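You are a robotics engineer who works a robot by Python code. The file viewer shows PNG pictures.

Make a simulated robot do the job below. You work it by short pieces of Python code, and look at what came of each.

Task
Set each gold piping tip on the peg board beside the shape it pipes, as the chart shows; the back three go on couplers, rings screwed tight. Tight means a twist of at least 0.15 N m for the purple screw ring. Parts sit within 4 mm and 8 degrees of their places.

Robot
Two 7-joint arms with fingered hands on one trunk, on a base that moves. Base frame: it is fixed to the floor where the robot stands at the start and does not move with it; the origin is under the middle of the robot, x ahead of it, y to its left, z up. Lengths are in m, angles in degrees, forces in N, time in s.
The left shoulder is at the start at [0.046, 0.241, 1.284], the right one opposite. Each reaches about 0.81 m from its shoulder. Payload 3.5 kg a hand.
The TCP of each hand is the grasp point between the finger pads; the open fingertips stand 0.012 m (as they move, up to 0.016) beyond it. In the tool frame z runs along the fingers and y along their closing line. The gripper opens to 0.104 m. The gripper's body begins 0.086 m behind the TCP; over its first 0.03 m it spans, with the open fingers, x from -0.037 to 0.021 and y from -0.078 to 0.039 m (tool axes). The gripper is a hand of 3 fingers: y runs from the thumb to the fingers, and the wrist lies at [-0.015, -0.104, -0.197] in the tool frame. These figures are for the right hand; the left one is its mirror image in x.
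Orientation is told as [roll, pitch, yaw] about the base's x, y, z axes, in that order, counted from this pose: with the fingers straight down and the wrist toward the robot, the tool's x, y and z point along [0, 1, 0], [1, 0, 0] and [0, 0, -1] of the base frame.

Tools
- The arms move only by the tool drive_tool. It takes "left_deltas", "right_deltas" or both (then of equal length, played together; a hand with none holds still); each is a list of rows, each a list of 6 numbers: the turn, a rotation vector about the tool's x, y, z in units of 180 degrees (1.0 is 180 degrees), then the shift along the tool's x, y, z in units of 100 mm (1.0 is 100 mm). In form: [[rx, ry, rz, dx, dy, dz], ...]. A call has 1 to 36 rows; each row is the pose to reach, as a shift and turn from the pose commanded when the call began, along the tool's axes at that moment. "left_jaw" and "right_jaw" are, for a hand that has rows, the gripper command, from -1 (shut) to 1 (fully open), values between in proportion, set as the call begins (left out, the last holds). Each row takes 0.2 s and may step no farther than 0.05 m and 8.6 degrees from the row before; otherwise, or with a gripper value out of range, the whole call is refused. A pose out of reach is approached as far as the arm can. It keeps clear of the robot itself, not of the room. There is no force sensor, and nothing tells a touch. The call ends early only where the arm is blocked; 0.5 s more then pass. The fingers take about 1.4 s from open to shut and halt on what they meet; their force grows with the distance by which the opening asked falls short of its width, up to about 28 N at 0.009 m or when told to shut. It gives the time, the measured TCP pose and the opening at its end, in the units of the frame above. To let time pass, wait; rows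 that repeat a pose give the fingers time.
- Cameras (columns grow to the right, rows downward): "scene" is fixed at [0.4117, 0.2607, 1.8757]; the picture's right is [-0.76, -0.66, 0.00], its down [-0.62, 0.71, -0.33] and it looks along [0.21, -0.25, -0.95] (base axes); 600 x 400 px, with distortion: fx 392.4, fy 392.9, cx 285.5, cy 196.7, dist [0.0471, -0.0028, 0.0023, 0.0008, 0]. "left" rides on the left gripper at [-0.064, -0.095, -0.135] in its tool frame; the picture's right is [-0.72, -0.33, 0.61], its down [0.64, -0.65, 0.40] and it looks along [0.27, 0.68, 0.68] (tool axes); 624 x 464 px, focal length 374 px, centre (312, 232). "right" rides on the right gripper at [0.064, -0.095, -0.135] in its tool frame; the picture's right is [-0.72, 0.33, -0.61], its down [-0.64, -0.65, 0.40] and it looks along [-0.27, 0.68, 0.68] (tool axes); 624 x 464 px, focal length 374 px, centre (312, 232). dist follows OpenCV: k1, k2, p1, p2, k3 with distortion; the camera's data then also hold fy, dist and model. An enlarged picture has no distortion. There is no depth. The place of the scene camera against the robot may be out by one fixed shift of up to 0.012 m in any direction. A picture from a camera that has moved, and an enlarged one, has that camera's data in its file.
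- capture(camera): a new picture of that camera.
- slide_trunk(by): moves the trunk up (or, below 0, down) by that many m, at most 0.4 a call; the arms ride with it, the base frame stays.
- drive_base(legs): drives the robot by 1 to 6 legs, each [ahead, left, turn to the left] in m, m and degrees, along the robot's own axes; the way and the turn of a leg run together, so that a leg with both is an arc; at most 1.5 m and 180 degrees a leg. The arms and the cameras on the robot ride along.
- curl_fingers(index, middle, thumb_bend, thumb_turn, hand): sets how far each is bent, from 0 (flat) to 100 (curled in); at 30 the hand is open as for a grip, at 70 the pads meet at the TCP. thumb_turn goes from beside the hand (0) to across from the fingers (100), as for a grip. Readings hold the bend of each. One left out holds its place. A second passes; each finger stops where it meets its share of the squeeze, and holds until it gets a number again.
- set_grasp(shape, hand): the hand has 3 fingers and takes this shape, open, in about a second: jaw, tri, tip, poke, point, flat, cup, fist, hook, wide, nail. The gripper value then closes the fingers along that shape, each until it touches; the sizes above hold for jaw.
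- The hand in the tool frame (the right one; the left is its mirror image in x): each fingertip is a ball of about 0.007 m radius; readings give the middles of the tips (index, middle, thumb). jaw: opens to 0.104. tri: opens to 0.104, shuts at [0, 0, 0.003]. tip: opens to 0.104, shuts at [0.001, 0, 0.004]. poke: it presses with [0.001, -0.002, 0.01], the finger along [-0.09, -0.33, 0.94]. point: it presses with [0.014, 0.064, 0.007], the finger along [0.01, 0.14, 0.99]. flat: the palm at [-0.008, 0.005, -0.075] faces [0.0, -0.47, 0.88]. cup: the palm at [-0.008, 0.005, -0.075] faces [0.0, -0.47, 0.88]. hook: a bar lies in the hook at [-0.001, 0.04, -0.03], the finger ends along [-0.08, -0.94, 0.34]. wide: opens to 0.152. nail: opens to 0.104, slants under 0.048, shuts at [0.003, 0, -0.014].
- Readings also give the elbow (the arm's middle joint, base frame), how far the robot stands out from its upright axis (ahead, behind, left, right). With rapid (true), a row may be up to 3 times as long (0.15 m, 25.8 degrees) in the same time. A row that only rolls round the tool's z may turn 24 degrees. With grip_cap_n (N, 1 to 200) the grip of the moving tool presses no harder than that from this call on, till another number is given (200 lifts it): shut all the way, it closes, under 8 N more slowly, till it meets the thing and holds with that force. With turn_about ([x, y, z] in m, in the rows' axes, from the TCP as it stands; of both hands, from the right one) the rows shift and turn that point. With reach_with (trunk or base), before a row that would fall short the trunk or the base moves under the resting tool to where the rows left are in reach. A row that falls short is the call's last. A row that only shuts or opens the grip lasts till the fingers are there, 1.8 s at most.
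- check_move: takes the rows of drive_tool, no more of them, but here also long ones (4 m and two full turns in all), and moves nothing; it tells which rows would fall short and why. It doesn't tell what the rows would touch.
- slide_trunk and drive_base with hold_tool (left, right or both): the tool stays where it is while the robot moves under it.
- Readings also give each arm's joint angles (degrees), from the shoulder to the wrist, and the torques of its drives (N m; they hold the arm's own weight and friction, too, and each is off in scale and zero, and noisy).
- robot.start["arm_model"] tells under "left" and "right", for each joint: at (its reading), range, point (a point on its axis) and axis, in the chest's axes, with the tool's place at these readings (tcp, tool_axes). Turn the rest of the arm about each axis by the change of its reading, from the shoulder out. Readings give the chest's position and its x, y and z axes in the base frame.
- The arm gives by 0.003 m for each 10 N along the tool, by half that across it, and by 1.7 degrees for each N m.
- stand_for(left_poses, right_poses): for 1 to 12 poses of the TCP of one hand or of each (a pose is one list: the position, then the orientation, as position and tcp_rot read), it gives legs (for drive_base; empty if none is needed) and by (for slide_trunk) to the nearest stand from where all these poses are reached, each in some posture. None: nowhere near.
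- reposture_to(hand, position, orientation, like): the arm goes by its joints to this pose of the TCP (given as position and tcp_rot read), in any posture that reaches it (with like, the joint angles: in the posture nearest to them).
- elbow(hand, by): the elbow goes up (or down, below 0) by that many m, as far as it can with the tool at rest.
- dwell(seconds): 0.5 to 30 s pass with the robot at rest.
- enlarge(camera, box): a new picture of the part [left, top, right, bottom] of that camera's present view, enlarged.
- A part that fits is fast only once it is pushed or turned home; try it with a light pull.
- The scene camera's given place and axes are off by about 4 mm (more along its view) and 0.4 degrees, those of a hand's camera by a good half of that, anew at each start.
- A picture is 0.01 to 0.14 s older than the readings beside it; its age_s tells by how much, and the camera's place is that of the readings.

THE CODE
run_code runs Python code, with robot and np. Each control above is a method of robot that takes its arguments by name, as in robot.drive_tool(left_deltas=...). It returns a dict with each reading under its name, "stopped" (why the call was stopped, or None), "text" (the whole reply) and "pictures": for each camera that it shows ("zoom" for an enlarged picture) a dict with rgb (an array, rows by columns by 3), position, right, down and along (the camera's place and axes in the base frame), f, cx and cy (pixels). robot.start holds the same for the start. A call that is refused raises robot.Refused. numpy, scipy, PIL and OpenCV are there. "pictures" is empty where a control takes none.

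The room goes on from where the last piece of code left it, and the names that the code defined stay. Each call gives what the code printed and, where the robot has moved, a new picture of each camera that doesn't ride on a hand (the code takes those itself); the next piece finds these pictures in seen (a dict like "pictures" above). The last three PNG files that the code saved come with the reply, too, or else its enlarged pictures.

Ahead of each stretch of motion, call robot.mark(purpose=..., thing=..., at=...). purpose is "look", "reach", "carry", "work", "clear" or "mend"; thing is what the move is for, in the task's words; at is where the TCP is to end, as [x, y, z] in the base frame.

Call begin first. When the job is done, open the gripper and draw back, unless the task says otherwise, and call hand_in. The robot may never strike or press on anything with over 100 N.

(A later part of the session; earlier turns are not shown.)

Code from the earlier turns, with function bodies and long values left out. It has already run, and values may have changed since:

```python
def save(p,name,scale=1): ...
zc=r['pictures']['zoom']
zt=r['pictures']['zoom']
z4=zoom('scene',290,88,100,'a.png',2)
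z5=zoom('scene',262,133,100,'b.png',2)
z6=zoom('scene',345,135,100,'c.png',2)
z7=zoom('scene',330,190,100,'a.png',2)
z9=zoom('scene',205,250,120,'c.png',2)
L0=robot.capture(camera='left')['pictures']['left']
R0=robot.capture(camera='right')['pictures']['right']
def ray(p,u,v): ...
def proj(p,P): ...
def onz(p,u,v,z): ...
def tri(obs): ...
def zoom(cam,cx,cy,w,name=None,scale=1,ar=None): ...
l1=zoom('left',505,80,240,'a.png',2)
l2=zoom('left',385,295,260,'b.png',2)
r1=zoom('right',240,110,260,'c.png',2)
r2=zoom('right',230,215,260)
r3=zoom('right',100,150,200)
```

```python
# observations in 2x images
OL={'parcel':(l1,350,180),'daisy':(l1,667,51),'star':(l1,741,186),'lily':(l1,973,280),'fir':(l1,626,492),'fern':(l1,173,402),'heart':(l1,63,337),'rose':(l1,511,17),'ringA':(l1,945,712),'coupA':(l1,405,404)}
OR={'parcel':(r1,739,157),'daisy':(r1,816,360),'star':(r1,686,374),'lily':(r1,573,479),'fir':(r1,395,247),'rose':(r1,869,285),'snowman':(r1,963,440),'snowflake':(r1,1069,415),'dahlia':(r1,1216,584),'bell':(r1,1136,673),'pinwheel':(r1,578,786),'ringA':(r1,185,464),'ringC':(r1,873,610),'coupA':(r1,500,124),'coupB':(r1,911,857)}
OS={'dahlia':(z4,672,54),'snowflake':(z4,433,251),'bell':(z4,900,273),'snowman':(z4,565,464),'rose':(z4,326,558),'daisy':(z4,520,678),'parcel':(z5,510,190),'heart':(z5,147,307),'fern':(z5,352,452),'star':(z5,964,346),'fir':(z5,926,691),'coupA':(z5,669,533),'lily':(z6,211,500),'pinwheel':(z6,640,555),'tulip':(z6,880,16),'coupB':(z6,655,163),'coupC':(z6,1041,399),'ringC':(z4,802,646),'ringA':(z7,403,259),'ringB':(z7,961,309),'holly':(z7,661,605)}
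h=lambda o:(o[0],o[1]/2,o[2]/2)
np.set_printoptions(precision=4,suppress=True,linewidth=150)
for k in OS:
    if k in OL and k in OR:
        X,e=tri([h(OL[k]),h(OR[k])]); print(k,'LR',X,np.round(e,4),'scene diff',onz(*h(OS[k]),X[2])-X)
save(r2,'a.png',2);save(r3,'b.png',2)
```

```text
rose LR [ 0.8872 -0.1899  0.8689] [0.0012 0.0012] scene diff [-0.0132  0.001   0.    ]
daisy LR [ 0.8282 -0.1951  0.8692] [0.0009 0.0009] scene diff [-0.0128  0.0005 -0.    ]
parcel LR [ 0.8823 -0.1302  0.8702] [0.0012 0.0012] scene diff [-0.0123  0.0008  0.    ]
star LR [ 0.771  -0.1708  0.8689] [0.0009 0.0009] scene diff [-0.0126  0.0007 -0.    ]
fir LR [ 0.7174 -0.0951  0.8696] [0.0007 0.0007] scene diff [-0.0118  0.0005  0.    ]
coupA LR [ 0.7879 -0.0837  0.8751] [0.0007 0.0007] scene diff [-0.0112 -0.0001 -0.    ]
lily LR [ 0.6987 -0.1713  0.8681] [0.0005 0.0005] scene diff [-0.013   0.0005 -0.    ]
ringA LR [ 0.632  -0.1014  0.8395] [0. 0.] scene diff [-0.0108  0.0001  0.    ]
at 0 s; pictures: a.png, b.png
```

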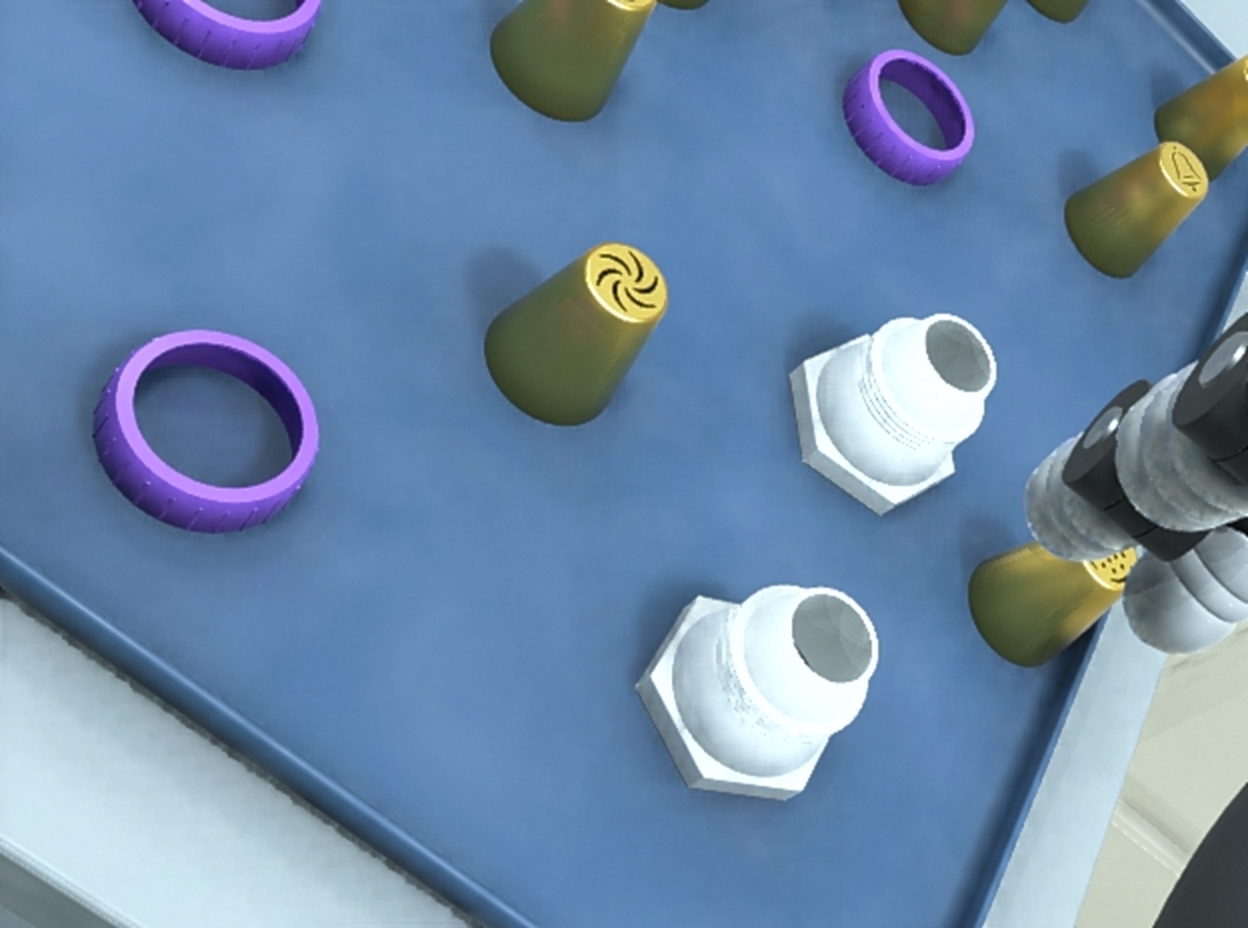

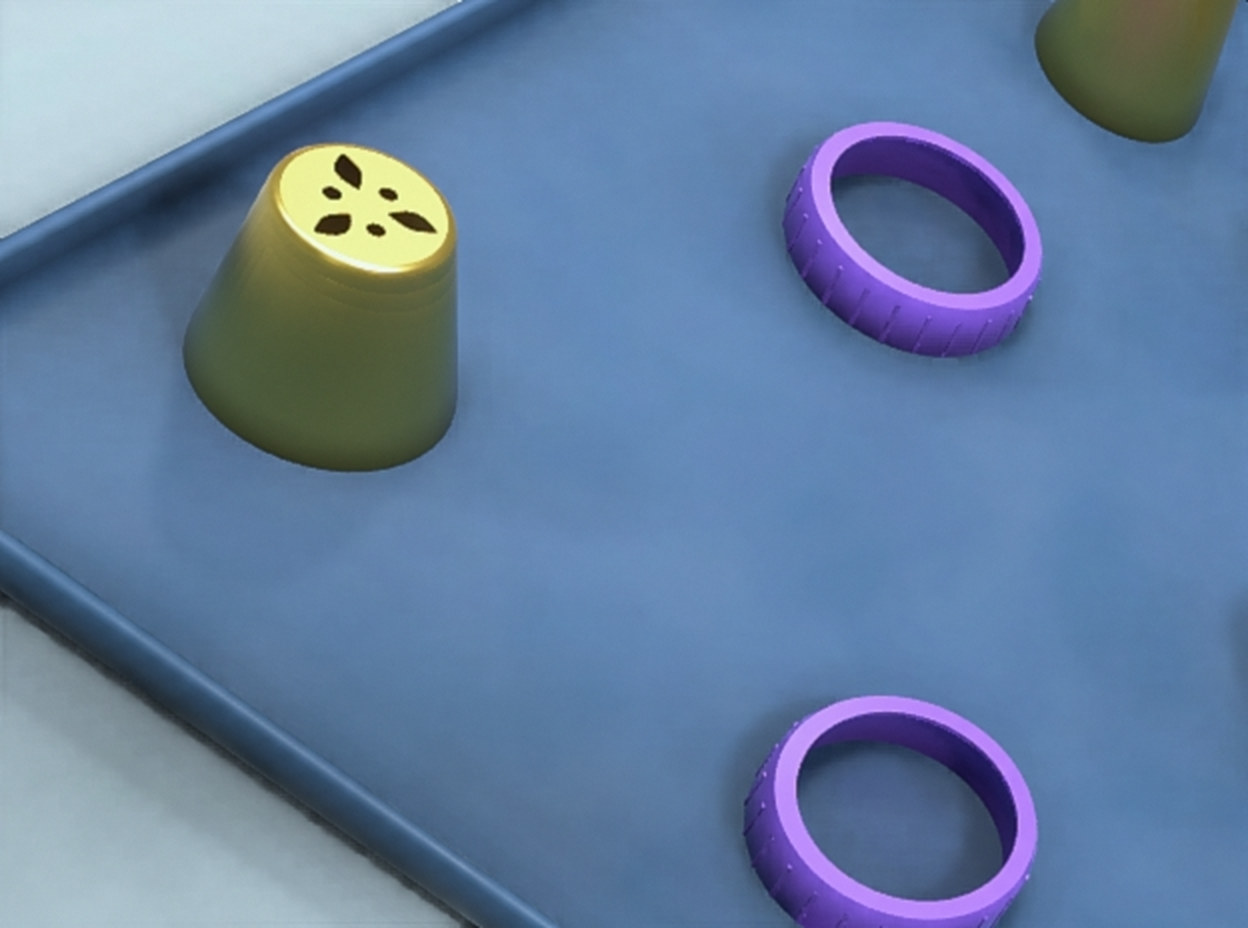

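```python
b1=zoom('scene',205,240,100,'a.png',2)
b2=zoom('scene',255,265,100,'b.png',2)
b3=zoom('scene',205,310,120,'c.png',2)
```

```text
at 0 s; pictures: a.png, b.png, c.png
```

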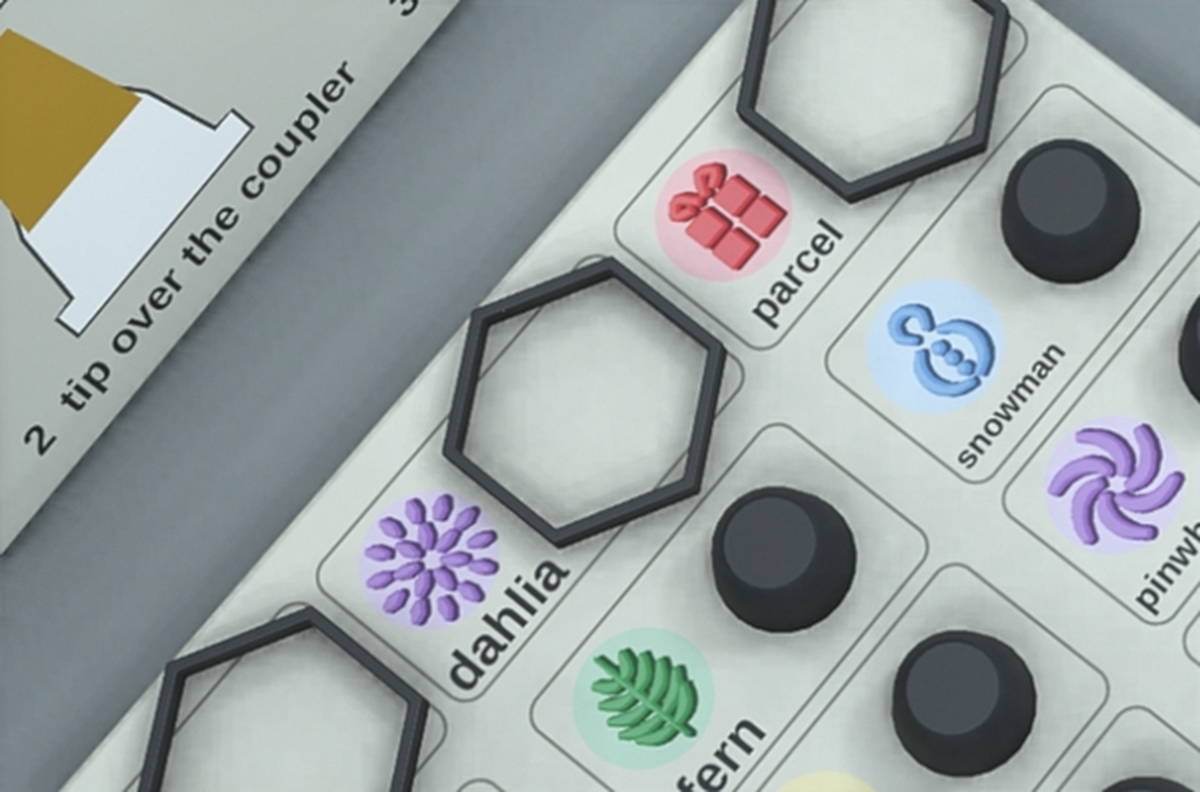

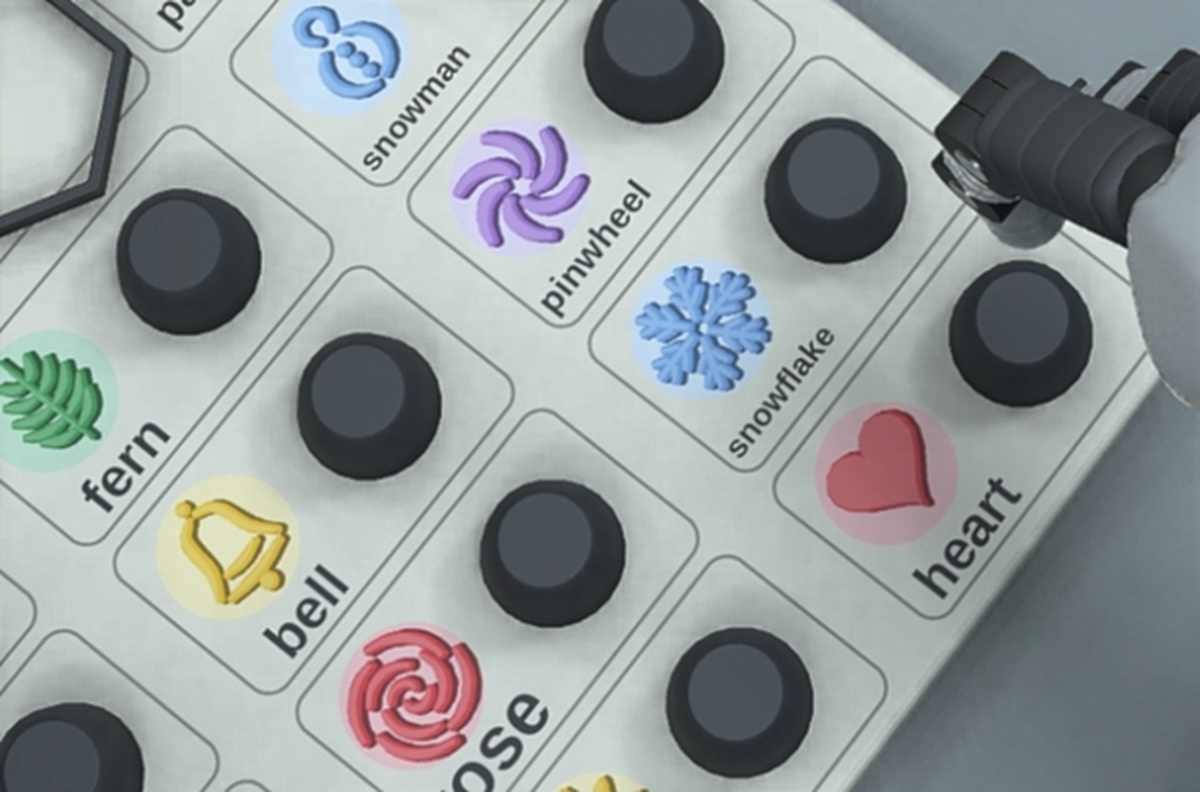

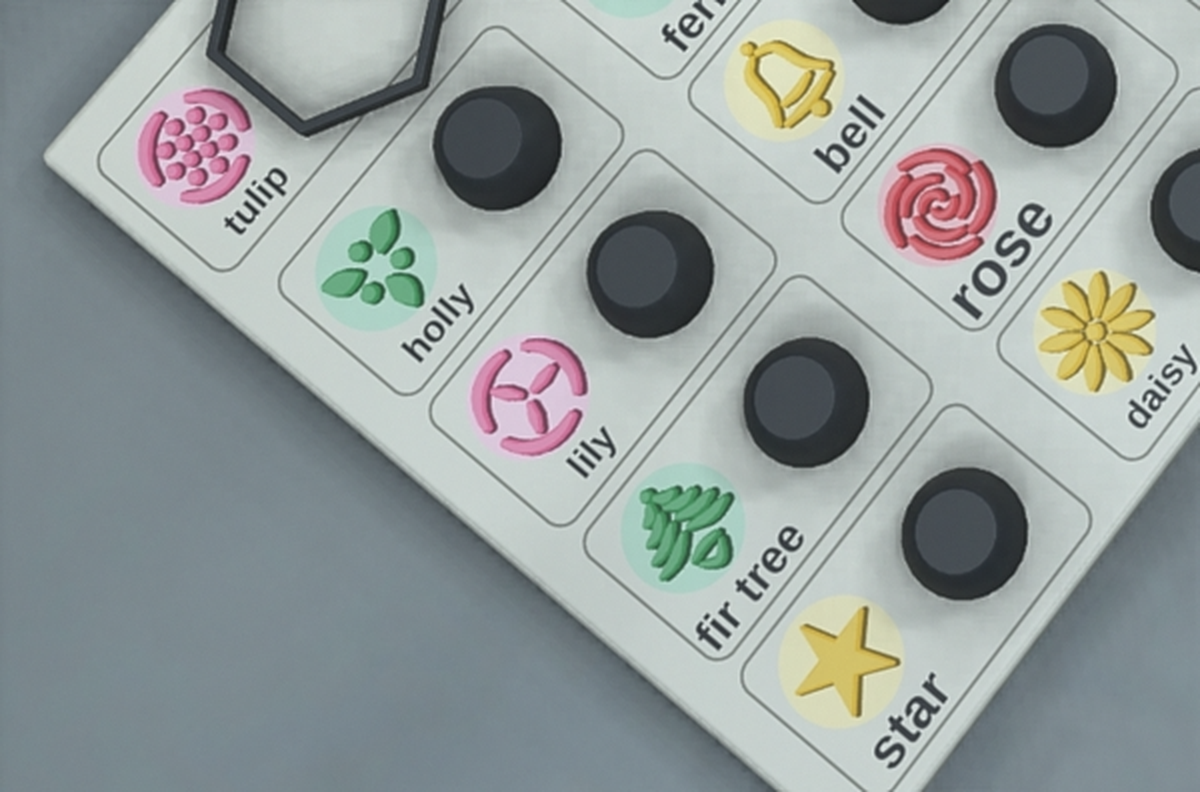

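```python
from scipy.optimize import least_squares
from scipy.spatial.transform import Rotation as Rot
OBS=[] # (cam, pic, u, v, point name, sigma px)
def add(cam,pic,name,U,V,s=2,sig=0.8): OBS.append((cam,pic,U/s,V/s,name,sig))
grp=lambda k:'ring' if k.startswith('ring') else 'coup' if k.startswith('coup') else 'tip'
OR.update({'holly':(r3,365,206),'ringB':(r2,215,416),'coupC':(r2,833,636)})
for cam,O in (('left',OL),('right',OR),('scene',OS)):
    for k,(p,U,V) in O.items(): add(cam,p,grp(k)+':'+k,U,V)
for k,(U,V) in {'snowman':(620,132),'pinwheel':(713,244),'snowflake':(826,381),'heart':(958,542),'fern':(368,361),'bell':(443,489),'rose':(529,636),'daisy':(630,808)}.items(): add('left',l2,'peg:'+k,U,V)
for k,(U,V) in {'snowman':(1061,191),'fern':(769,544),'bell':(952,689)}.items(): add('scene',b1,'peg:'+k,U,V)
for k,(U,V) in {'pinwheel':(649,35),'snowflake':(833,174),'heart':(1022,318),'fern':(174,246),'bell':(358,392),'rose':(544,540),'daisy':(735,691)}.items(): add('scene',b2,'peg:'+k,U,V)
for k,(U,V) in {'holly':(481,139),'lily':(637,266),'fir':(795,397),'star':(956,531),'rose':(1049,76)}.items(): add('scene',b3,'peg:'+k,U,V)
for k,(U,V) in {'pinwheel':(628,362),'snowflake':(728,500),'dahlia':(229,342),'daisy':(543,901),'heart':(843.5,661),'bell':(373,584.5),'fern':(306,456),'snowman':(540,245),'parcel':(441,141)}.items(): add('left',l2,'icon:'+k,U,V)
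for k,(U,V) in {'pinwheel':(1115,485),'dahlia':(432,559),'fern':(644,698),'snowman':(936,347),'parcel':(723.5,215)}.items(): add('scene',b1,'icon:'+k,U,V)
for k,(U,V) in {'pinwheel':(521,187),'snowflake':(702,328),'heart':(886,473),'bell':(228,547)}.items(): add('scene',b2,'icon:'+k,U,V)
add('scene',b3,'icon:daisy',1095,331)
CORR={c:np.zeros(6) for c in ('scene','left','right')}
def fix(cam,p,c=None):
    c=CORR[cam] if c is None else c
    A=np.stack([p['right'],p['down'],p['along']],1); U,_,Vt=np.linalg.svd(A); A=U@Vt
    B=A@Rot.from_rotvec(c[:3]).as_matrix()
    q=dict(p); q['position']=p['position']+A@c[3:]; q['right'],q['down'],q['along']=B.T
    return q
PTS={}; ZG={}
EXTRA=[]
def ba(verbose=True):
    names=sorted({o[4] for o in OBS}); gs=sorted({n.split(':')[0] for n in names})
    idx={n:i for i,n in enumerate(names)}
    x0=[*CORR['scene'],*CORR['left'],*CORR['right']]+[ZG.get(g,0.85) for g in gs]
    for n in names:
        if n in PTS: x0+=list(PTS[n][:2])
        else:
            o=[o for o in OBS if o[4]==n][0]; x0+=list(onz(fix(o[0],o[1]),o[2],o[3],ZG.get(n.split(':')[0],0.85))[:2])
    ng=len(gs)
    def unpack(x):
        C={'scene':x[0:6],'left':x[6:12],'right':x[12:18]}; Z=dict(zip(gs,x[18:18+ng]))
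        P={n:np.array([*x[18+ng+2*i:20+ng+2*i],Z[n.split(':')[0]]]) for n,i in idx.items()}
        return C,Z,P
    def res(x):
        C,Z,P=unpack(x); cache={}; r=[]
        for cam,p,u,v,n,s in OBS:
            if id(p) not in cache: cache[id(p)]=fix(cam,p,C[cam])
            r+=list((proj(cache[id(p)],P[n])-[u,v])/s)
        r+=list(C['scene'][:3]/np.radians(.3))+list(C['scene'][3:]/.008)
        for c in ('left','right'): r+=list(C[c][:3]/np.radians(.2))+list(C[c][3:]/.0017)
        for f in EXTRA: r+=list(f(C,Z,P))
        return np.array(r)
    s=least_squares(res,x0,x_scale=1e-3,loss='soft_l1',f_scale=2)
    C,Z,P=unpack(s.x); CORR.update(C); ZG.update(Z); PTS.update(P)
    r=res(s.x)[:2*len(OBS)].reshape(-1,2)
    cov=np.linalg.inv(s.jac.T@s.jac); sd=np.sqrt(np.diag(cov))
    if verbose:
        print('rms',np.sqrt((r**2).mean()))
        for c in C: print(c,np.degrees(C[c][:3]),C[c][3:]*1000)
        print(Z, sd[18:18+ng+4])
        for o,e in zip(OBS,r):
            if np.abs(e).max()>2.2: print(o[0],o[4],e)
ba()
for n in PTS: print(n,PTS[n])
```

```text
rms 0.47744126648566493
scene [ 0.0902 -0.081   0.0465] [-5.2583 -5.3705 -1.5013]
left [0.0765 0.0397 0.0327] [ 0.1051  0.6357 -2.3677]
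right [-0.1429  0.0224 -0.1604] [-0.3619 -0.6367  2.0057]
{'coup': np.float64(0.8740803588005264), 'icon': np.float64(0.8394989554851258), 'peg': np.float64(0.8616542103385245), 'ring': np.float64(0.838817320073724), 'tip': np.float64(0.8692802671049739)} [0.0034 0.0037 0.0035 0.0037 0.0034 0.0041 0.0018 0.0033 0.0025]
coup:coupA [ 0.7875 -0.0855  0.8741]
coup:coupB [ 0.6705 -0.3116  0.8741]
coup:coupC [ 0.5606 -0.3214  0.8741]
icon:bell [0.6308 0.2644 0.8395]
icon:dahlia [0.7406 0.2763 0.8395]
icon:daisy [0.5266 0.2576 0.8395]
icon:fern [0.6829 0.2673 0.8395]
icon:heart [0.5325 0.1579 0.8395]
icon:parcel [0.7468 0.1765 0.8395]
icon:pinwheel [0.6364 0.1636 0.8395]
icon:snowflake [0.5845 0.1606 0.8395]
icon:snowman [0.6885 0.167  0.8395]
peg:bell [0.6278 0.222  0.8617]
peg:daisy [0.524  0.2158 0.8617]
peg:fern [0.6801 0.2252 0.8617]
peg:fir [0.5701 0.3188 0.8617]
peg:heart [0.5302 0.1156 0.8617]
peg:holly [0.6745 0.3255 0.8617]
peg:lily [0.6223 0.3219 0.8617]
peg:pinwheel [0.6339 0.1217 0.8617]
peg:rose [0.5759 0.219  0.8617]
peg:snowflake [0.5822 0.1185 0.8617]
peg:snowman [0.6858 0.1244 0.8617]
peg:star [0.518  0.3158 0.8617]
ring:ringA [ 0.6312 -0.103   0.8388]
ring:ringB [ 0.5223 -0.18    0.8388]
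ring:ringC [ 0.7904 -0.2644  0.8388]
tip:bell [ 0.8305 -0.3485  0.8693]
tip:dahlia [ 0.9174 -0.3615  0.8693]
tip:daisy [ 0.8262 -0.1966  0.8693]
tip:fern [ 0.8619 -0.0536  0.8693]
tip:fir [ 0.716  -0.0966  0.8693]
tip:heart [ 0.9263 -0.05    0.8693]
tip:holly [ 0.5273 -0.0658  0.8693]
tip:lily [ 0.6958 -0.1722  0.8693]
tip:parcel [ 0.8814 -0.1317  0.8693]
tip:pinwheel [ 0.6089 -0.228   0.8693]
tip:rose [ 0.8848 -0.191   0.8693]
tip:snowflake [ 0.9244 -0.2759  0.8693]
tip:snowman [ 0.8577 -0.2503  0.8693]
tip:star [ 0.7689 -0.172   0.8693]
tip:tulip [ 0.655  -0.3841  0.8693]
at 0 s; pictures: none, as the robot has not moved
```

```python
def fitcirc(obs,xy,r0,z0,free_xy=False):
    # obs: list (pic,[(U,V)...],scale)
    def res(x):
        c=x[2:4] if free_xy else xy; r=[]
        for p,pts,s in obs:
            for U,V in pts: r.append(np.linalg.norm(onz(p,U/s,V/s,x[1])[:2]-c)-x[0])
        return np.array(r)*1000
    s=least_squares(res,[r0,z0]+(list(xy) if free_xy else []),x_scale=1e-3); return s.x, np.round(s.fun,2)
F=fix
print('tip base',fitcirc([(F('right',r3),[(184,350),(200,394),(260,446),(350,471),(420,458),(455,412)],2),(F('scene',z7),[(559,660),(580,714),(640,739),(700,712),(718,665)],2)],PTS['tip:holly'][:2],.017,.826))
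print('tip top',fitcirc([(F('right',r3),[(330,144),(420,172),(456,228),(276,172)],2),(F('scene',z7),[(660,557),(714,605)],2)],PTS['tip:holly'][:2],.011,.868))
print('ring in',fitcirc([(F('right',r2),[(133,400),(200,345),(301,440),(235,488)],2),(F('scene',z7),[(884,300),(950,238),(1037,315),(965,381)],2)],PTS['ring:ringB'][:2],.017,.838))
print('ring out',fitcirc([(F('right',r2),[(115,400),(200,330),(319,435),(235,503)],2),(F('scene',z7),[(869,300),(950,224),(1053,315),(965,395)],2)],PTS['ring:ringB'][:2],.017,.838))
print('ring bot',fitcirc([(F('right',r2),[(94,425),(130,497),(215,533),(280,513)],2),(F('scene',z7),[(856,320),(885,390),(950,419),(1010,402)],2)],PTS['ring:ringB'][:2],.02,.826))
c1=zoom('right',262,262,104,'a.png',2); c2=zoom('left',470,92,104,'b.png',2); c3=zoom('right',203,55,104,'c.png',2)
```

```text
tip base (array([0.0188, 0.8246]), array([-0.18, -0.39, -0.31,  0.07,  0.43,  0.15, -0.01,  0.42,  0.15, -0.2 , -0.14]))
tip top (array([0.0118, 0.8687]), array([-0.11,  0.18,  0.23, -0.25, -0.29,  0.24]))
ring in (array([0.0182, 0.8394]), array([-0.56, -0.44,  0.64,  0.16,  0.31,  0.23, -0.28, -0.06]))
ring out (array([0.0219, 0.8397]), array([-0.53, -0.4 ,  0.77,  0.27,  0.21,  0.01, -0.23, -0.1 ]))
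ring bot (array([0.0234, 0.8277]), array([-0.79, -0.39,  0.69,  0.82, -0.14,  0.18,  0.17, -0.54]))
at 0 s; pictures: a.png, b.png, c.png
```

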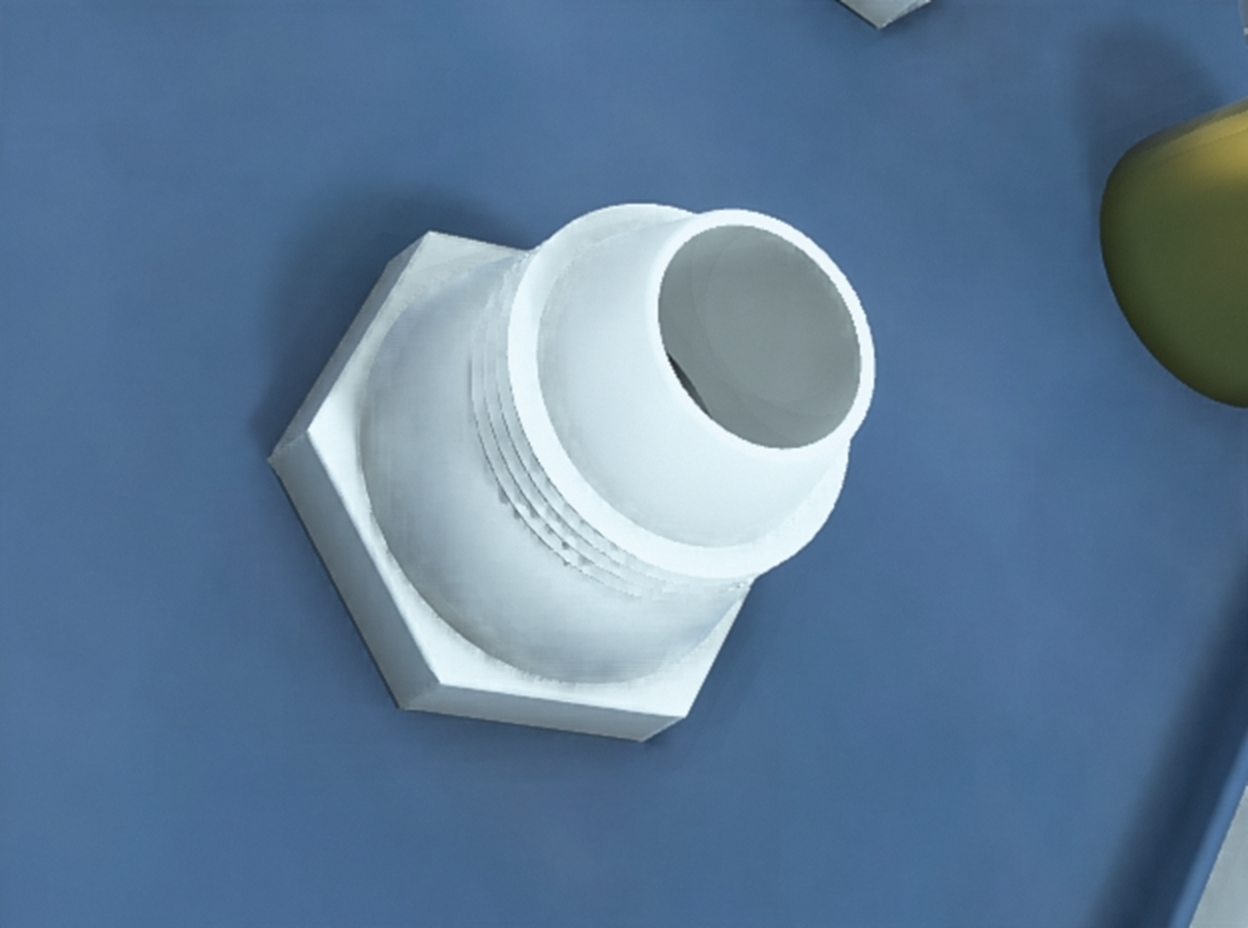

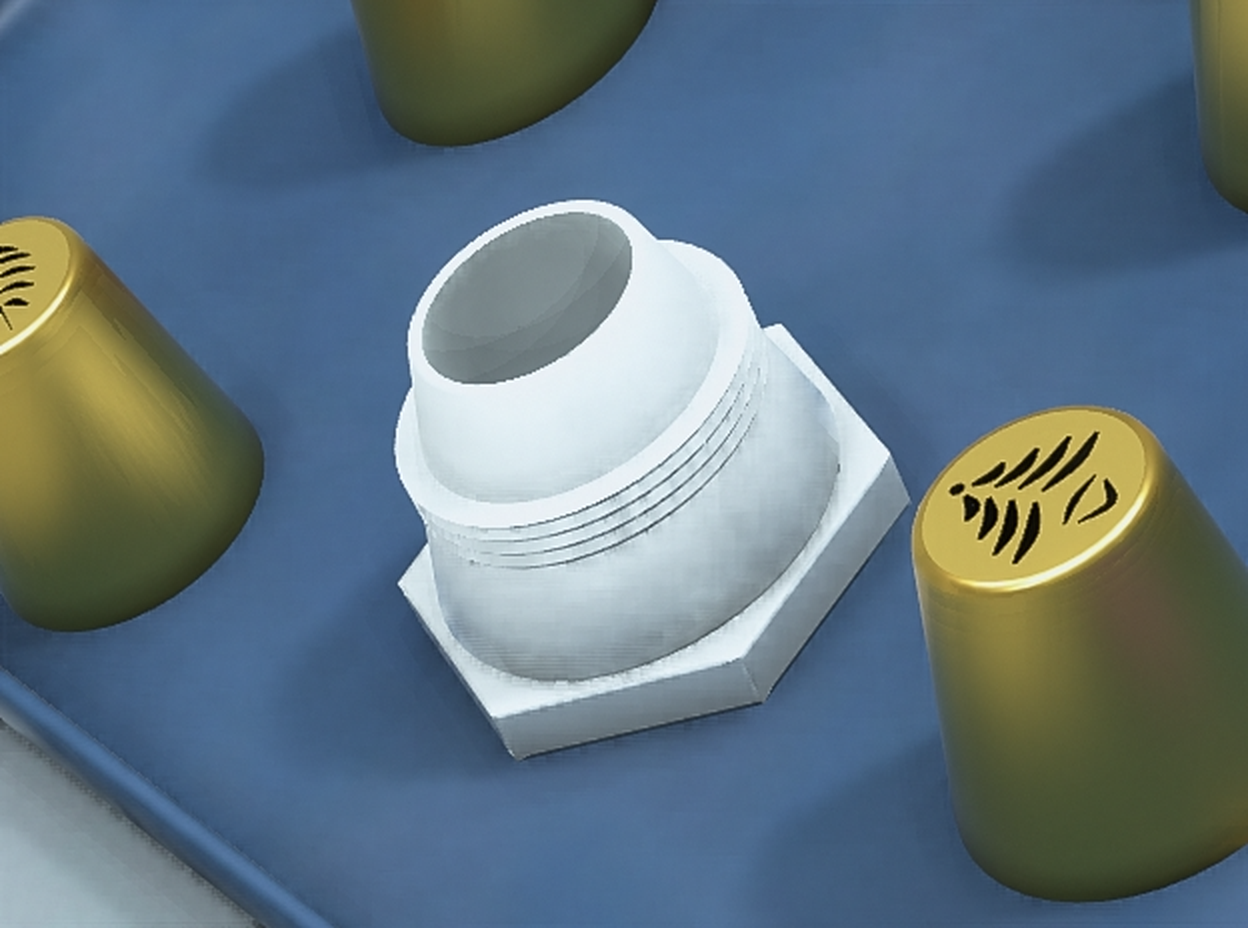

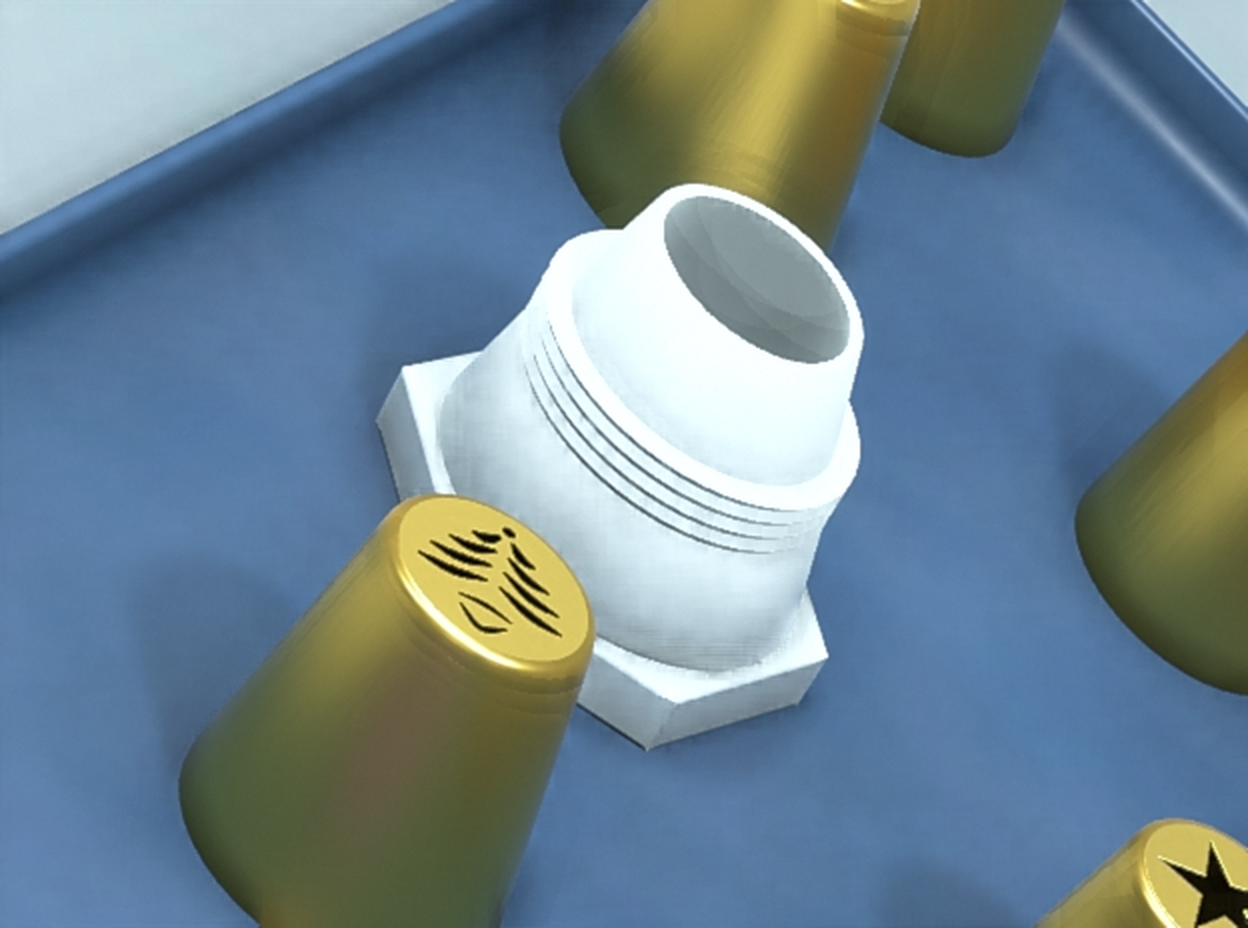

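```python
fc2,fc3,fc1=F('left',c2),F('right',c3),F('right',c1)
XA,_=tri([(fc2,528/2,298/2),(fc3,757/2,279/2)]);print(XA,_)
xy=XA[:2]
print('nose top out',fitcirc([(fc2,[(408,345),(480,235),(580,199),(635,220)],2),(fc3,[(690,184),(790,222),(863,325)],2)],xy,.014,.874))
print('nose bottom',fitcirc([(fc2,[(418,440),(450,488),(510,502),(620,465),(700,390),(718,330)],2),(fc3,[(573,300),(610,385),(700,460),(790,485),(830,463)],2)],xy,.014,.86))
print('shoulder',fitcirc([(fc2,[(394,445),(430,510),(500,528),(620,490),(720,400),(750,315),(700,246)],2),(fc3,[(553,270),(560,345),(650,450),(780,508),(845,490),(860,445),(600,231)],2)],xy,.02,.86))
print('thread low',fitcirc([(fc2,[(480,565),(540,568),(640,530),(730,450),(760,400)],2),(fc3,[(528,385),(580,465),(680,532),(770,553)],2)],xy,.02,.85))
print('body foot',fitcirc([(fc2,[(460,645),(560,680),(700,640),(800,555),(838,460)],2),(fc3,[(440,440),(640,650),(720,671),(790,635)],2)],xy,.02,.83))
def fithex(obs,xy,R0,z0,a0,fixz=False):
    def res(x):
        r=[]
        for p,pts,s in obs:
            for U,V in pts:
                q=onz(p,U/s,V/s,z0 if fixz else x[1])[:2]-x[3:5]
                k=np.round((np.arctan2(q[1],q[0])-x[2])/(np.pi/3))
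                a=x[2]+k*np.pi/3; r+=list(q-x[0]*np.array([np.cos(a),np.sin(a)]))
        return np.array(r)*1000
    p,pts,s=obs[0]; q=onz(p,pts[0][0]/s,pts[0][1]/s,z0)[:2]-xy
    s=least_squares(res,[R0,z0,np.arctan2(q[1],q[0]),*xy],x_scale=1e-3); x=s.x
    return dict(R=round(x[0],4),z=round(x[1],4),ang=round(np.degrees(x[2])%60,1),xy=x[3:5],rms=round(np.sqrt((s.fun**2).mean()),2))
s5,s6=F('scene',z5),F('scene',z6)
print('hexA top',fithex([(fc2,[(398,583),(497,717),(745,657),(890,452),(780,324)],2),(fc3,[(403,367),(675,703),(828,656)],2)],xy,.03,.832,0))
print('hexA bot',fithex([(fc2,[(518,759),(763,702),(909,499)],2),(fc3,[(377,422),(647,750),(800,702)],2)],xy,.03,.826,0))
print('hexA scene',fithex([(s5,[(558,622),(626,709),(747,698),(794,598)],2)],xy,.03,.833,0,True))
print('hexB',fithex([(s6,[(514,245),(568,335),(688,340),(747,254)],2),(F('right',r2),[(803,360),(816,445),(893,503),(953,457)],2)],PTS['coup:coupB'][:2],.03,.833,0))
print('hexC',fithex([(s6,[(906,411),(896,514),(992,581),(1103,545)],2),(fc1,[(430,232),(307,431),(440,683),(686,716)],2)],PTS['coup:coupC'][:2],.03,.833,0))
sb1,s9,fl2=F('scene',b1),F('scene',z9),F('left',l2)
print('seat dahlia outer top',fithex([(sb1,[(611,256),(724,346),(697,487),(557,542),(443,452),(472,312)],2),(fl2,[(363,159),(412,225),(361,315),(284,337),(243,273),(287,181)],2)],np.array([.738,.234]),.034,.845,0))
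print('seat dahlia inner top',fithex([(sb1,[(608,270),(711,351),(686,479),(560,528),(457,447),(483,321)],2)],np.array([.738,.234]),.034,.845,0,True))
h1=zoom('left',352,250,104,'a.png',2);h2=zoom('scene',228,213,100,'b.png',2);h3=zoom('scene',190,260,100,'c.png',2)
```

```text
[ 0.7875 -0.0853  0.8732] [np.float64(5.137196369516325e-05), np.float64(5.137196369505511e-05)]
nose top out (array([0.0135, 0.8736]), array([ 0.24,  0.05, -0.12, -0.21, -0.2 ,  0.02,  0.22]))
nose bottom (array([0.0174, 0.8594]), array([ 0.25, -0.02,  0.14,  0.12,  0.17, -0.4 , -0.36, -0.13,  0.  ,  0.23, -0.  ]))
shoulder (array([0.0204, 0.8587]), array([ 0.39,  0.09,  0.31,  0.1 , -0.06, -0.05, -0.07, -0.7 , -0.15, -0.11,  0.1 ,  0.18,  0.21, -0.23]))
thread low (array([0.0198, 0.8503]), array([ 0.5 ,  0.25, -0.57, -0.8 , -0.24,  0.24,  0.59, -0.17,  0.2 ]))
body foot (array([0.0239, 0.8346]), array([ 0.16,  0.16,  0.37,  0.14, -0.59, -0.26, -0.48,  0.37,  0.13]))
hexA top {'R': np.float64(0.0292), 'z': np.float64(0.8333), 'ang': np.float64(48.1), 'xy': array([ 0.7879, -0.0853]), 'rms': np.float64(0.21)}
hexA bot {'R': np.float64(0.0292), 'z': np.float64(0.8239), 'ang': np.float64(48.4), 'xy': array([ 0.7888, -0.0853]), 'rms': np.float64(0.15)}
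hexA scene {'R': np.float64(0.0293), 'z': np.float64(3.6644), 'ang': np.float64(47.2), 'xy': array([ 0.7874, -0.0855]), 'rms': np.float64(0.15)}
hexB {'R': np.float64(0.0293), 'z': np.float64(0.8347), 'ang': np.float64(39.2), 'xy': array([ 0.6703, -0.3101]), 'rms': np.float64(0.97)}
hexC {'R': np.float64(0.0293), 'z': np.float64(0.8328), 'ang': np.float64(2.0), 'xy': array([ 0.5609, -0.3219]), 'rms': np.float64(0.29)}
seat dahlia outer top {'R': np.float64(0.0332), 'z': np.float64(0.8467), 'ang': np.float64(3.1), 'xy': array([0.7386, 0.2278]), 'rms': np.float64(0.85)}
seat dahlia inner top {'R': np.float64(0.03), 'z': np.float64(2.3966), 'ang': np.float64(3.6), 'xy': array([0.7388, 0.2281]), 'rms': np.float64(0.34)}
at 0 s; pictures: a.png, b.png, c.png
```

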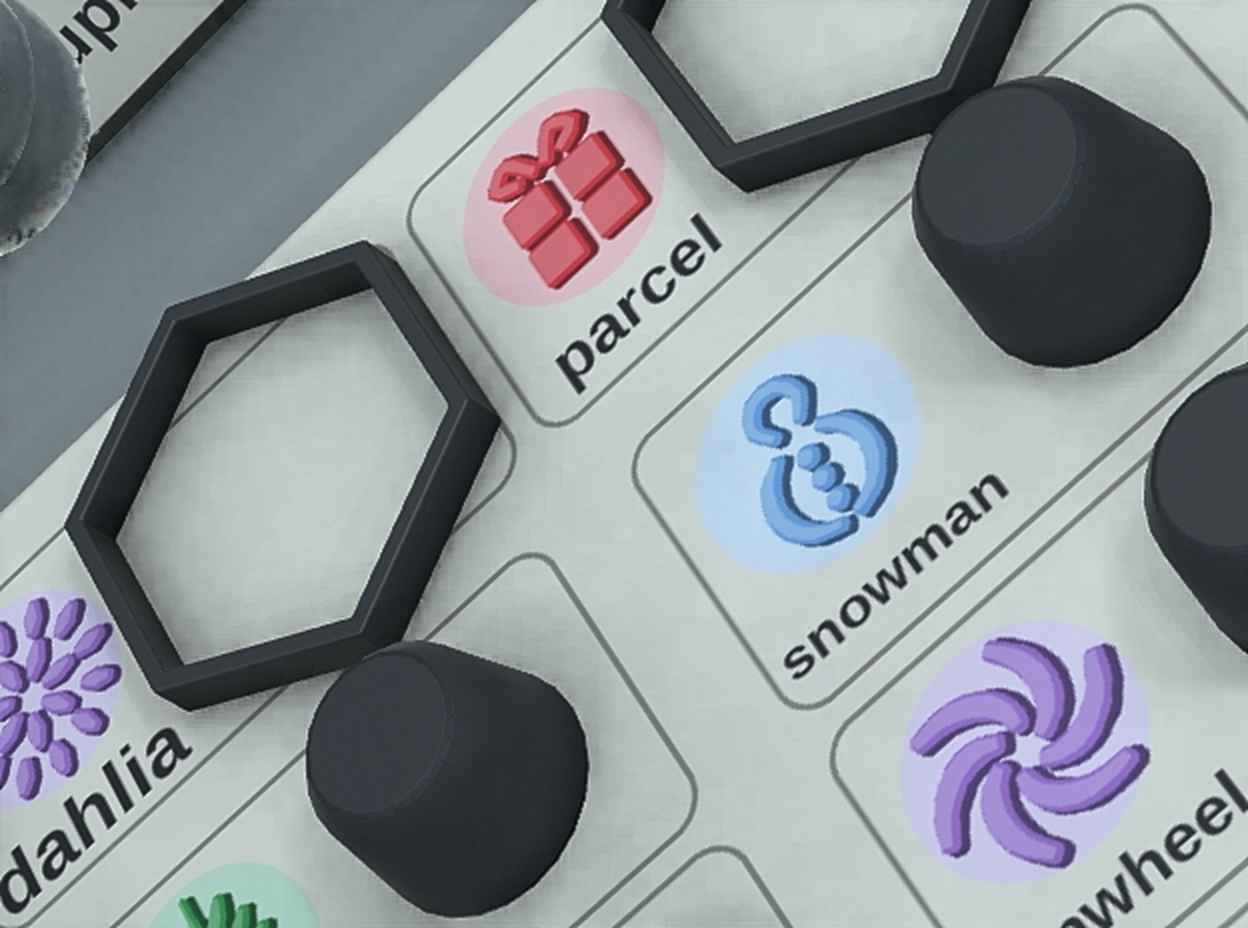

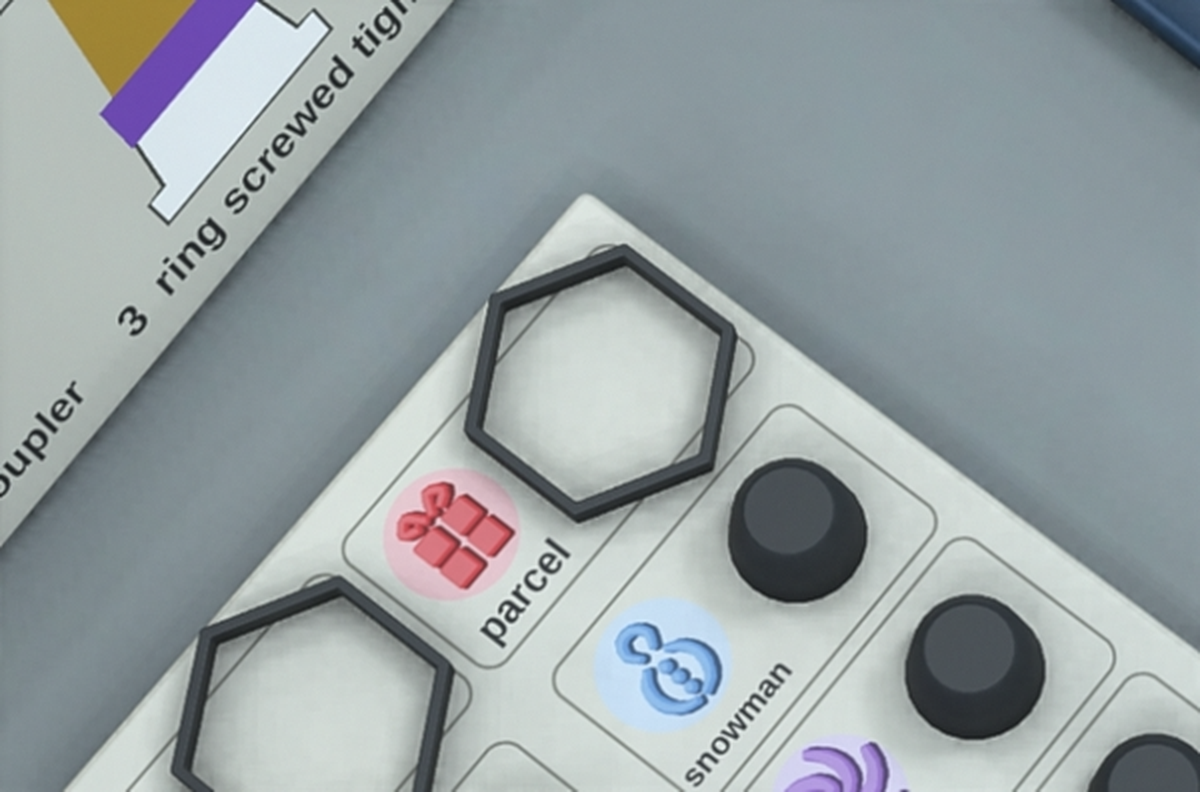

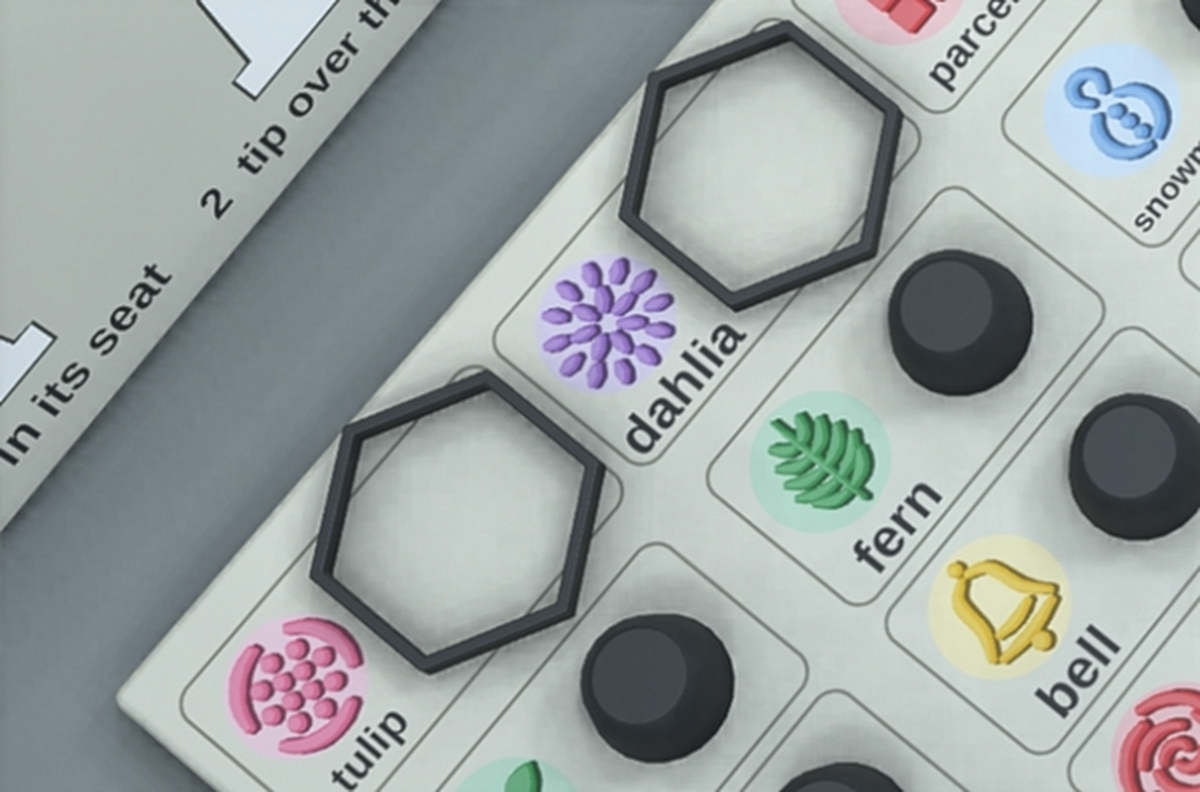

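```python
fh1,fh2,fh3=F('left',h1),F('scene',h2),F('scene',h3)
print('dahlia outer',fithex([(fh1,[(364,240),(471,396),(366,636),(158,689),(65,522),(170,310)],2),(fh3,[(788,20),(902,112),(874,251),(734,306),(619,214),(649,75)],2)],np.array([.738,.228]),.034,.847,0))
print('dahlia inner',fithex([(fh1,[(357,259),(449,400),(356,617),(167,669),(81,520),(178,322)],2),(fh3,[(786,35),(888,116),(863,243),(737,291),(633,210),(660,84)],2)],np.array([.738,.228]),.034,.847,0))
print('parcel outer',fithex([(fh2,[(625,244),(737,330),(711,464),(576,516),(464,429),(491,295)],2)],np.array([.744,.128]),.034,.8467,0,True))
print('tulip outer',fithex([(fh3,[(487,368),(605,464),(572,611),(426,669),(310,574),(343,428)],2)],np.array([.733,.328]),.034,.8467,0,True))
print('peg top',fitcirc([(fh1,[(307,750),(360,812),(450,735),(400,646)],2),(fh3,[(900,305),(946,351),(992,305),(946,258)],2)],PTS['peg:fern'][:2],.01,.861))
print('peg base',fitcirc([(fh1,[(400,895),(460,917),(545,875),(588,770),(560,690)],2),(fh3,[(1033,325),(1010,375),(960,396),(910,375)],2)],PTS['peg:fern'][:2],.016,.84))
# chart corners
fzc=F('scene',zc); fL0=F('left',L0)
print('chart TR',tri([(fzc,316,14),(fL0,415/1.7,15/1.7)]))
print('chart BR',tri([(fzc,436,153),(fL0,644/1.7,254/1.7)]))
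X,_=tri([(fzc,316,14),(fL0,415/1.7,15/1.7)]);Y,_=tri([(fzc,436,153),(fL0,644/1.7,254/1.7)])
print('chart TL',onz(fzc,64,273,X[2]),'BL',onz(fzc,252,372,Y[2]))
fzt=F('scene',zt)
for uv in [(252,18),(92,180),(360,386),(512,196)]: print('tray',onz(fzt,*uv,.835))
S0=robot.start['pictures']['scene']; fS=F('scene',S0)
for uv in [(434,141),(370,245),(250,388),(272,30),(25,272)]: print('table',onz(fS,*uv,.823))
print('tableedge L', onz(fL0,1060/1.7,633/1.7,.823),onz(fL0,800/1.7,785/1.7,.823))
```

```text
dahlia outer {'R': np.float64(0.0331), 'z': np.float64(0.8482), 'ang': np.float64(3.3), 'xy': array([0.7379, 0.2279]), 'rms': np.float64(0.48)}
dahlia inner {'R': np.float64(0.0299), 'z': np.float64(0.8484), 'ang': np.float64(3.4), 'xy': array([0.7378, 0.2279]), 'rms': np.float64(0.42)}
parcel outer {'R': np.float64(0.0332), 'z': np.float64(5.3337), 'ang': np.float64(3.0), 'xy': array([0.7443, 0.1279]), 'rms': np.float64(0.33)}
tulip outer {'R': np.float64(0.0333), 'z': np.float64(2.3683), 'ang': np.float64(3.5), 'xy': array([0.7324, 0.3283]), 'rms': np.float64(0.54)}
peg top (array([0.0104, 0.8623]), array([-0.33, -0.98,  0.83,  1.25, -0.45, -0.71, -0.14,  0.53]))
peg base (array([0.0158, 0.84  ]), array([-0.1 , -0.4 , -0.15,  0.2 ,  0.82,  0.25,  0.03, -0.2 , -0.46]))
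chart TR (array([0.9921, 0.0721, 1.0866]), [np.float64(1.7565307700085584e-05), np.float64(1.75653077000462e-05)])
chart BR (array([0.8439, 0.0614, 0.8286]), [np.float64(0.0003464897410408924), np.float64(0.0003464897410409125)])
chart TL [0.957  0.4932 1.0866] BL [0.8075 0.4796 0.8286]
tray [ 0.9726 -0.4001  0.835 ]
tray [ 0.9616 -0.0189  0.835 ]
tray [ 0.462 -0.033  0.835]
tray [ 0.4699 -0.4092  0.835 ]
table [ 0.4386 -0.4378  0.823 ]
table [ 0.3934 -0.0597  0.823 ]
table [0.4017 0.4149 0.823 ]
table [ 1.0781 -0.4284  0.823 ]
table [1.046  0.6027 0.823 ]
tableedge L [0.4143 0.0328 0.823 ] [0.4131 0.1968 0.823 ]
at 0 s; pictures: none, as the robot has not moved
```

```python
def P6(x,y,z,yaw=0,r=0,p=0): return [float(x),float(y),float(z),float(r),float(p),float(yaw)]
def sf(**k):
    try:
        r=robot.stand_for(**k); print({a:b for a,b in r.items() if a not in('pictures',)})
    except Exception as e: print('ERR',e)
sf(right_poses=[P6(.92,-.36,.85),P6(.926,-.05,.85),P6(.527,-.066,.85),P6(.56,-.32,.85)])
sf(right_poses=[P6(.92,-.36,.85),P6(.926,-.05,.85),P6(.527,-.066,.85),P6(.56,-.32,.85),P6(.733,.328,.87,45),P6(.518,.316,.87,45)])
sf(right_poses=[P6(.92,-.36,.85),P6(.926,-.05,.85,30),P6(.527,-.066,.85),P6(.56,-.32,.85),P6(.733,.328,.87,70),P6(.518,.316,.87,70)])
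sf(left_poses=[P6(.92,-.36,.85,-60),P6(.926,-.05,.85,-30),P6(.527,-.066,.85,-40),P6(.56,-.32,.85,-70),P6(.733,.328,.87,0),P6(.518,.316,.87,0)])
sf(right_poses=[P6(.92,-.36,.85)])
```

```text
{'stopped': None, 'text': 'legs: [[0.225, -0.15, 0.0], [0.0, 0.0, 60.0]]\nby: 0.0', 'legs': [[0.225, -0.15, 0.0], [0.0, 0.0, 60.0]], 'by': 0.0}
{'stopped': None, 'text': 'legs: [[0.225, 0.0, 0.0], [0.0, 0.0, 60.0]]\nby: 0.0', 'legs': [[0.225, 0.0, 0.0], [0.0, 0.0, 60.0]], 'by': 0.0}
{'stopped': None, 'text': 'legs: [[0.225, 0.0, 0.0], [0.0, 0.0, 60.0]]\nby: 0.0', 'legs': [[0.225, 0.0, 0.0], [0.0, 0.0, 60.0]], 'by': 0.0}
{'stopped': None, 'text': 'legs: [[0.225, -0.15, 0.0], [0.0, 0.0, -60.0]]\nby: 0.0', 'legs': [[0.225, -0.15, 0.0], [0.0, 0.0, -60.0]], 'by': 0.0}
{'stopped': None, 'text': 'legs: [[0.225, 0.0, 0.0], [0.0, 0.0, 15.0]]\nby: -0.2', 'legs': [[0.225, 0.0, 0.0], [0.0, 0.0, 15.0]], 'by': -0.2}
at 0 s; pictures: scene
```

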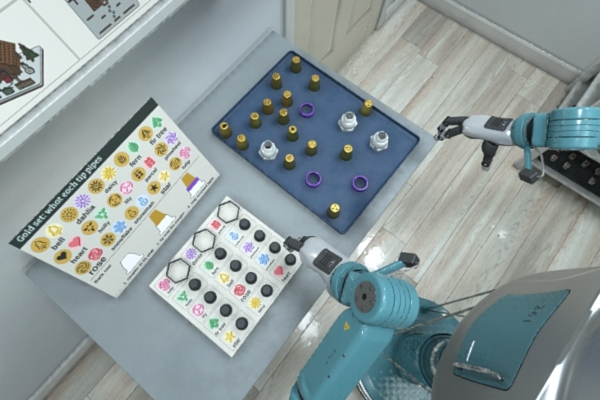

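```python
zz=zoom('scene',400,310,270,'a.png',2)
zr=zoom('right',150,340,320,'b.png',2)
zl=zoom('left',500,380,250,'c.png',2)
```

```text
at 0 s; pictures: a.png, b.png, c.png
```

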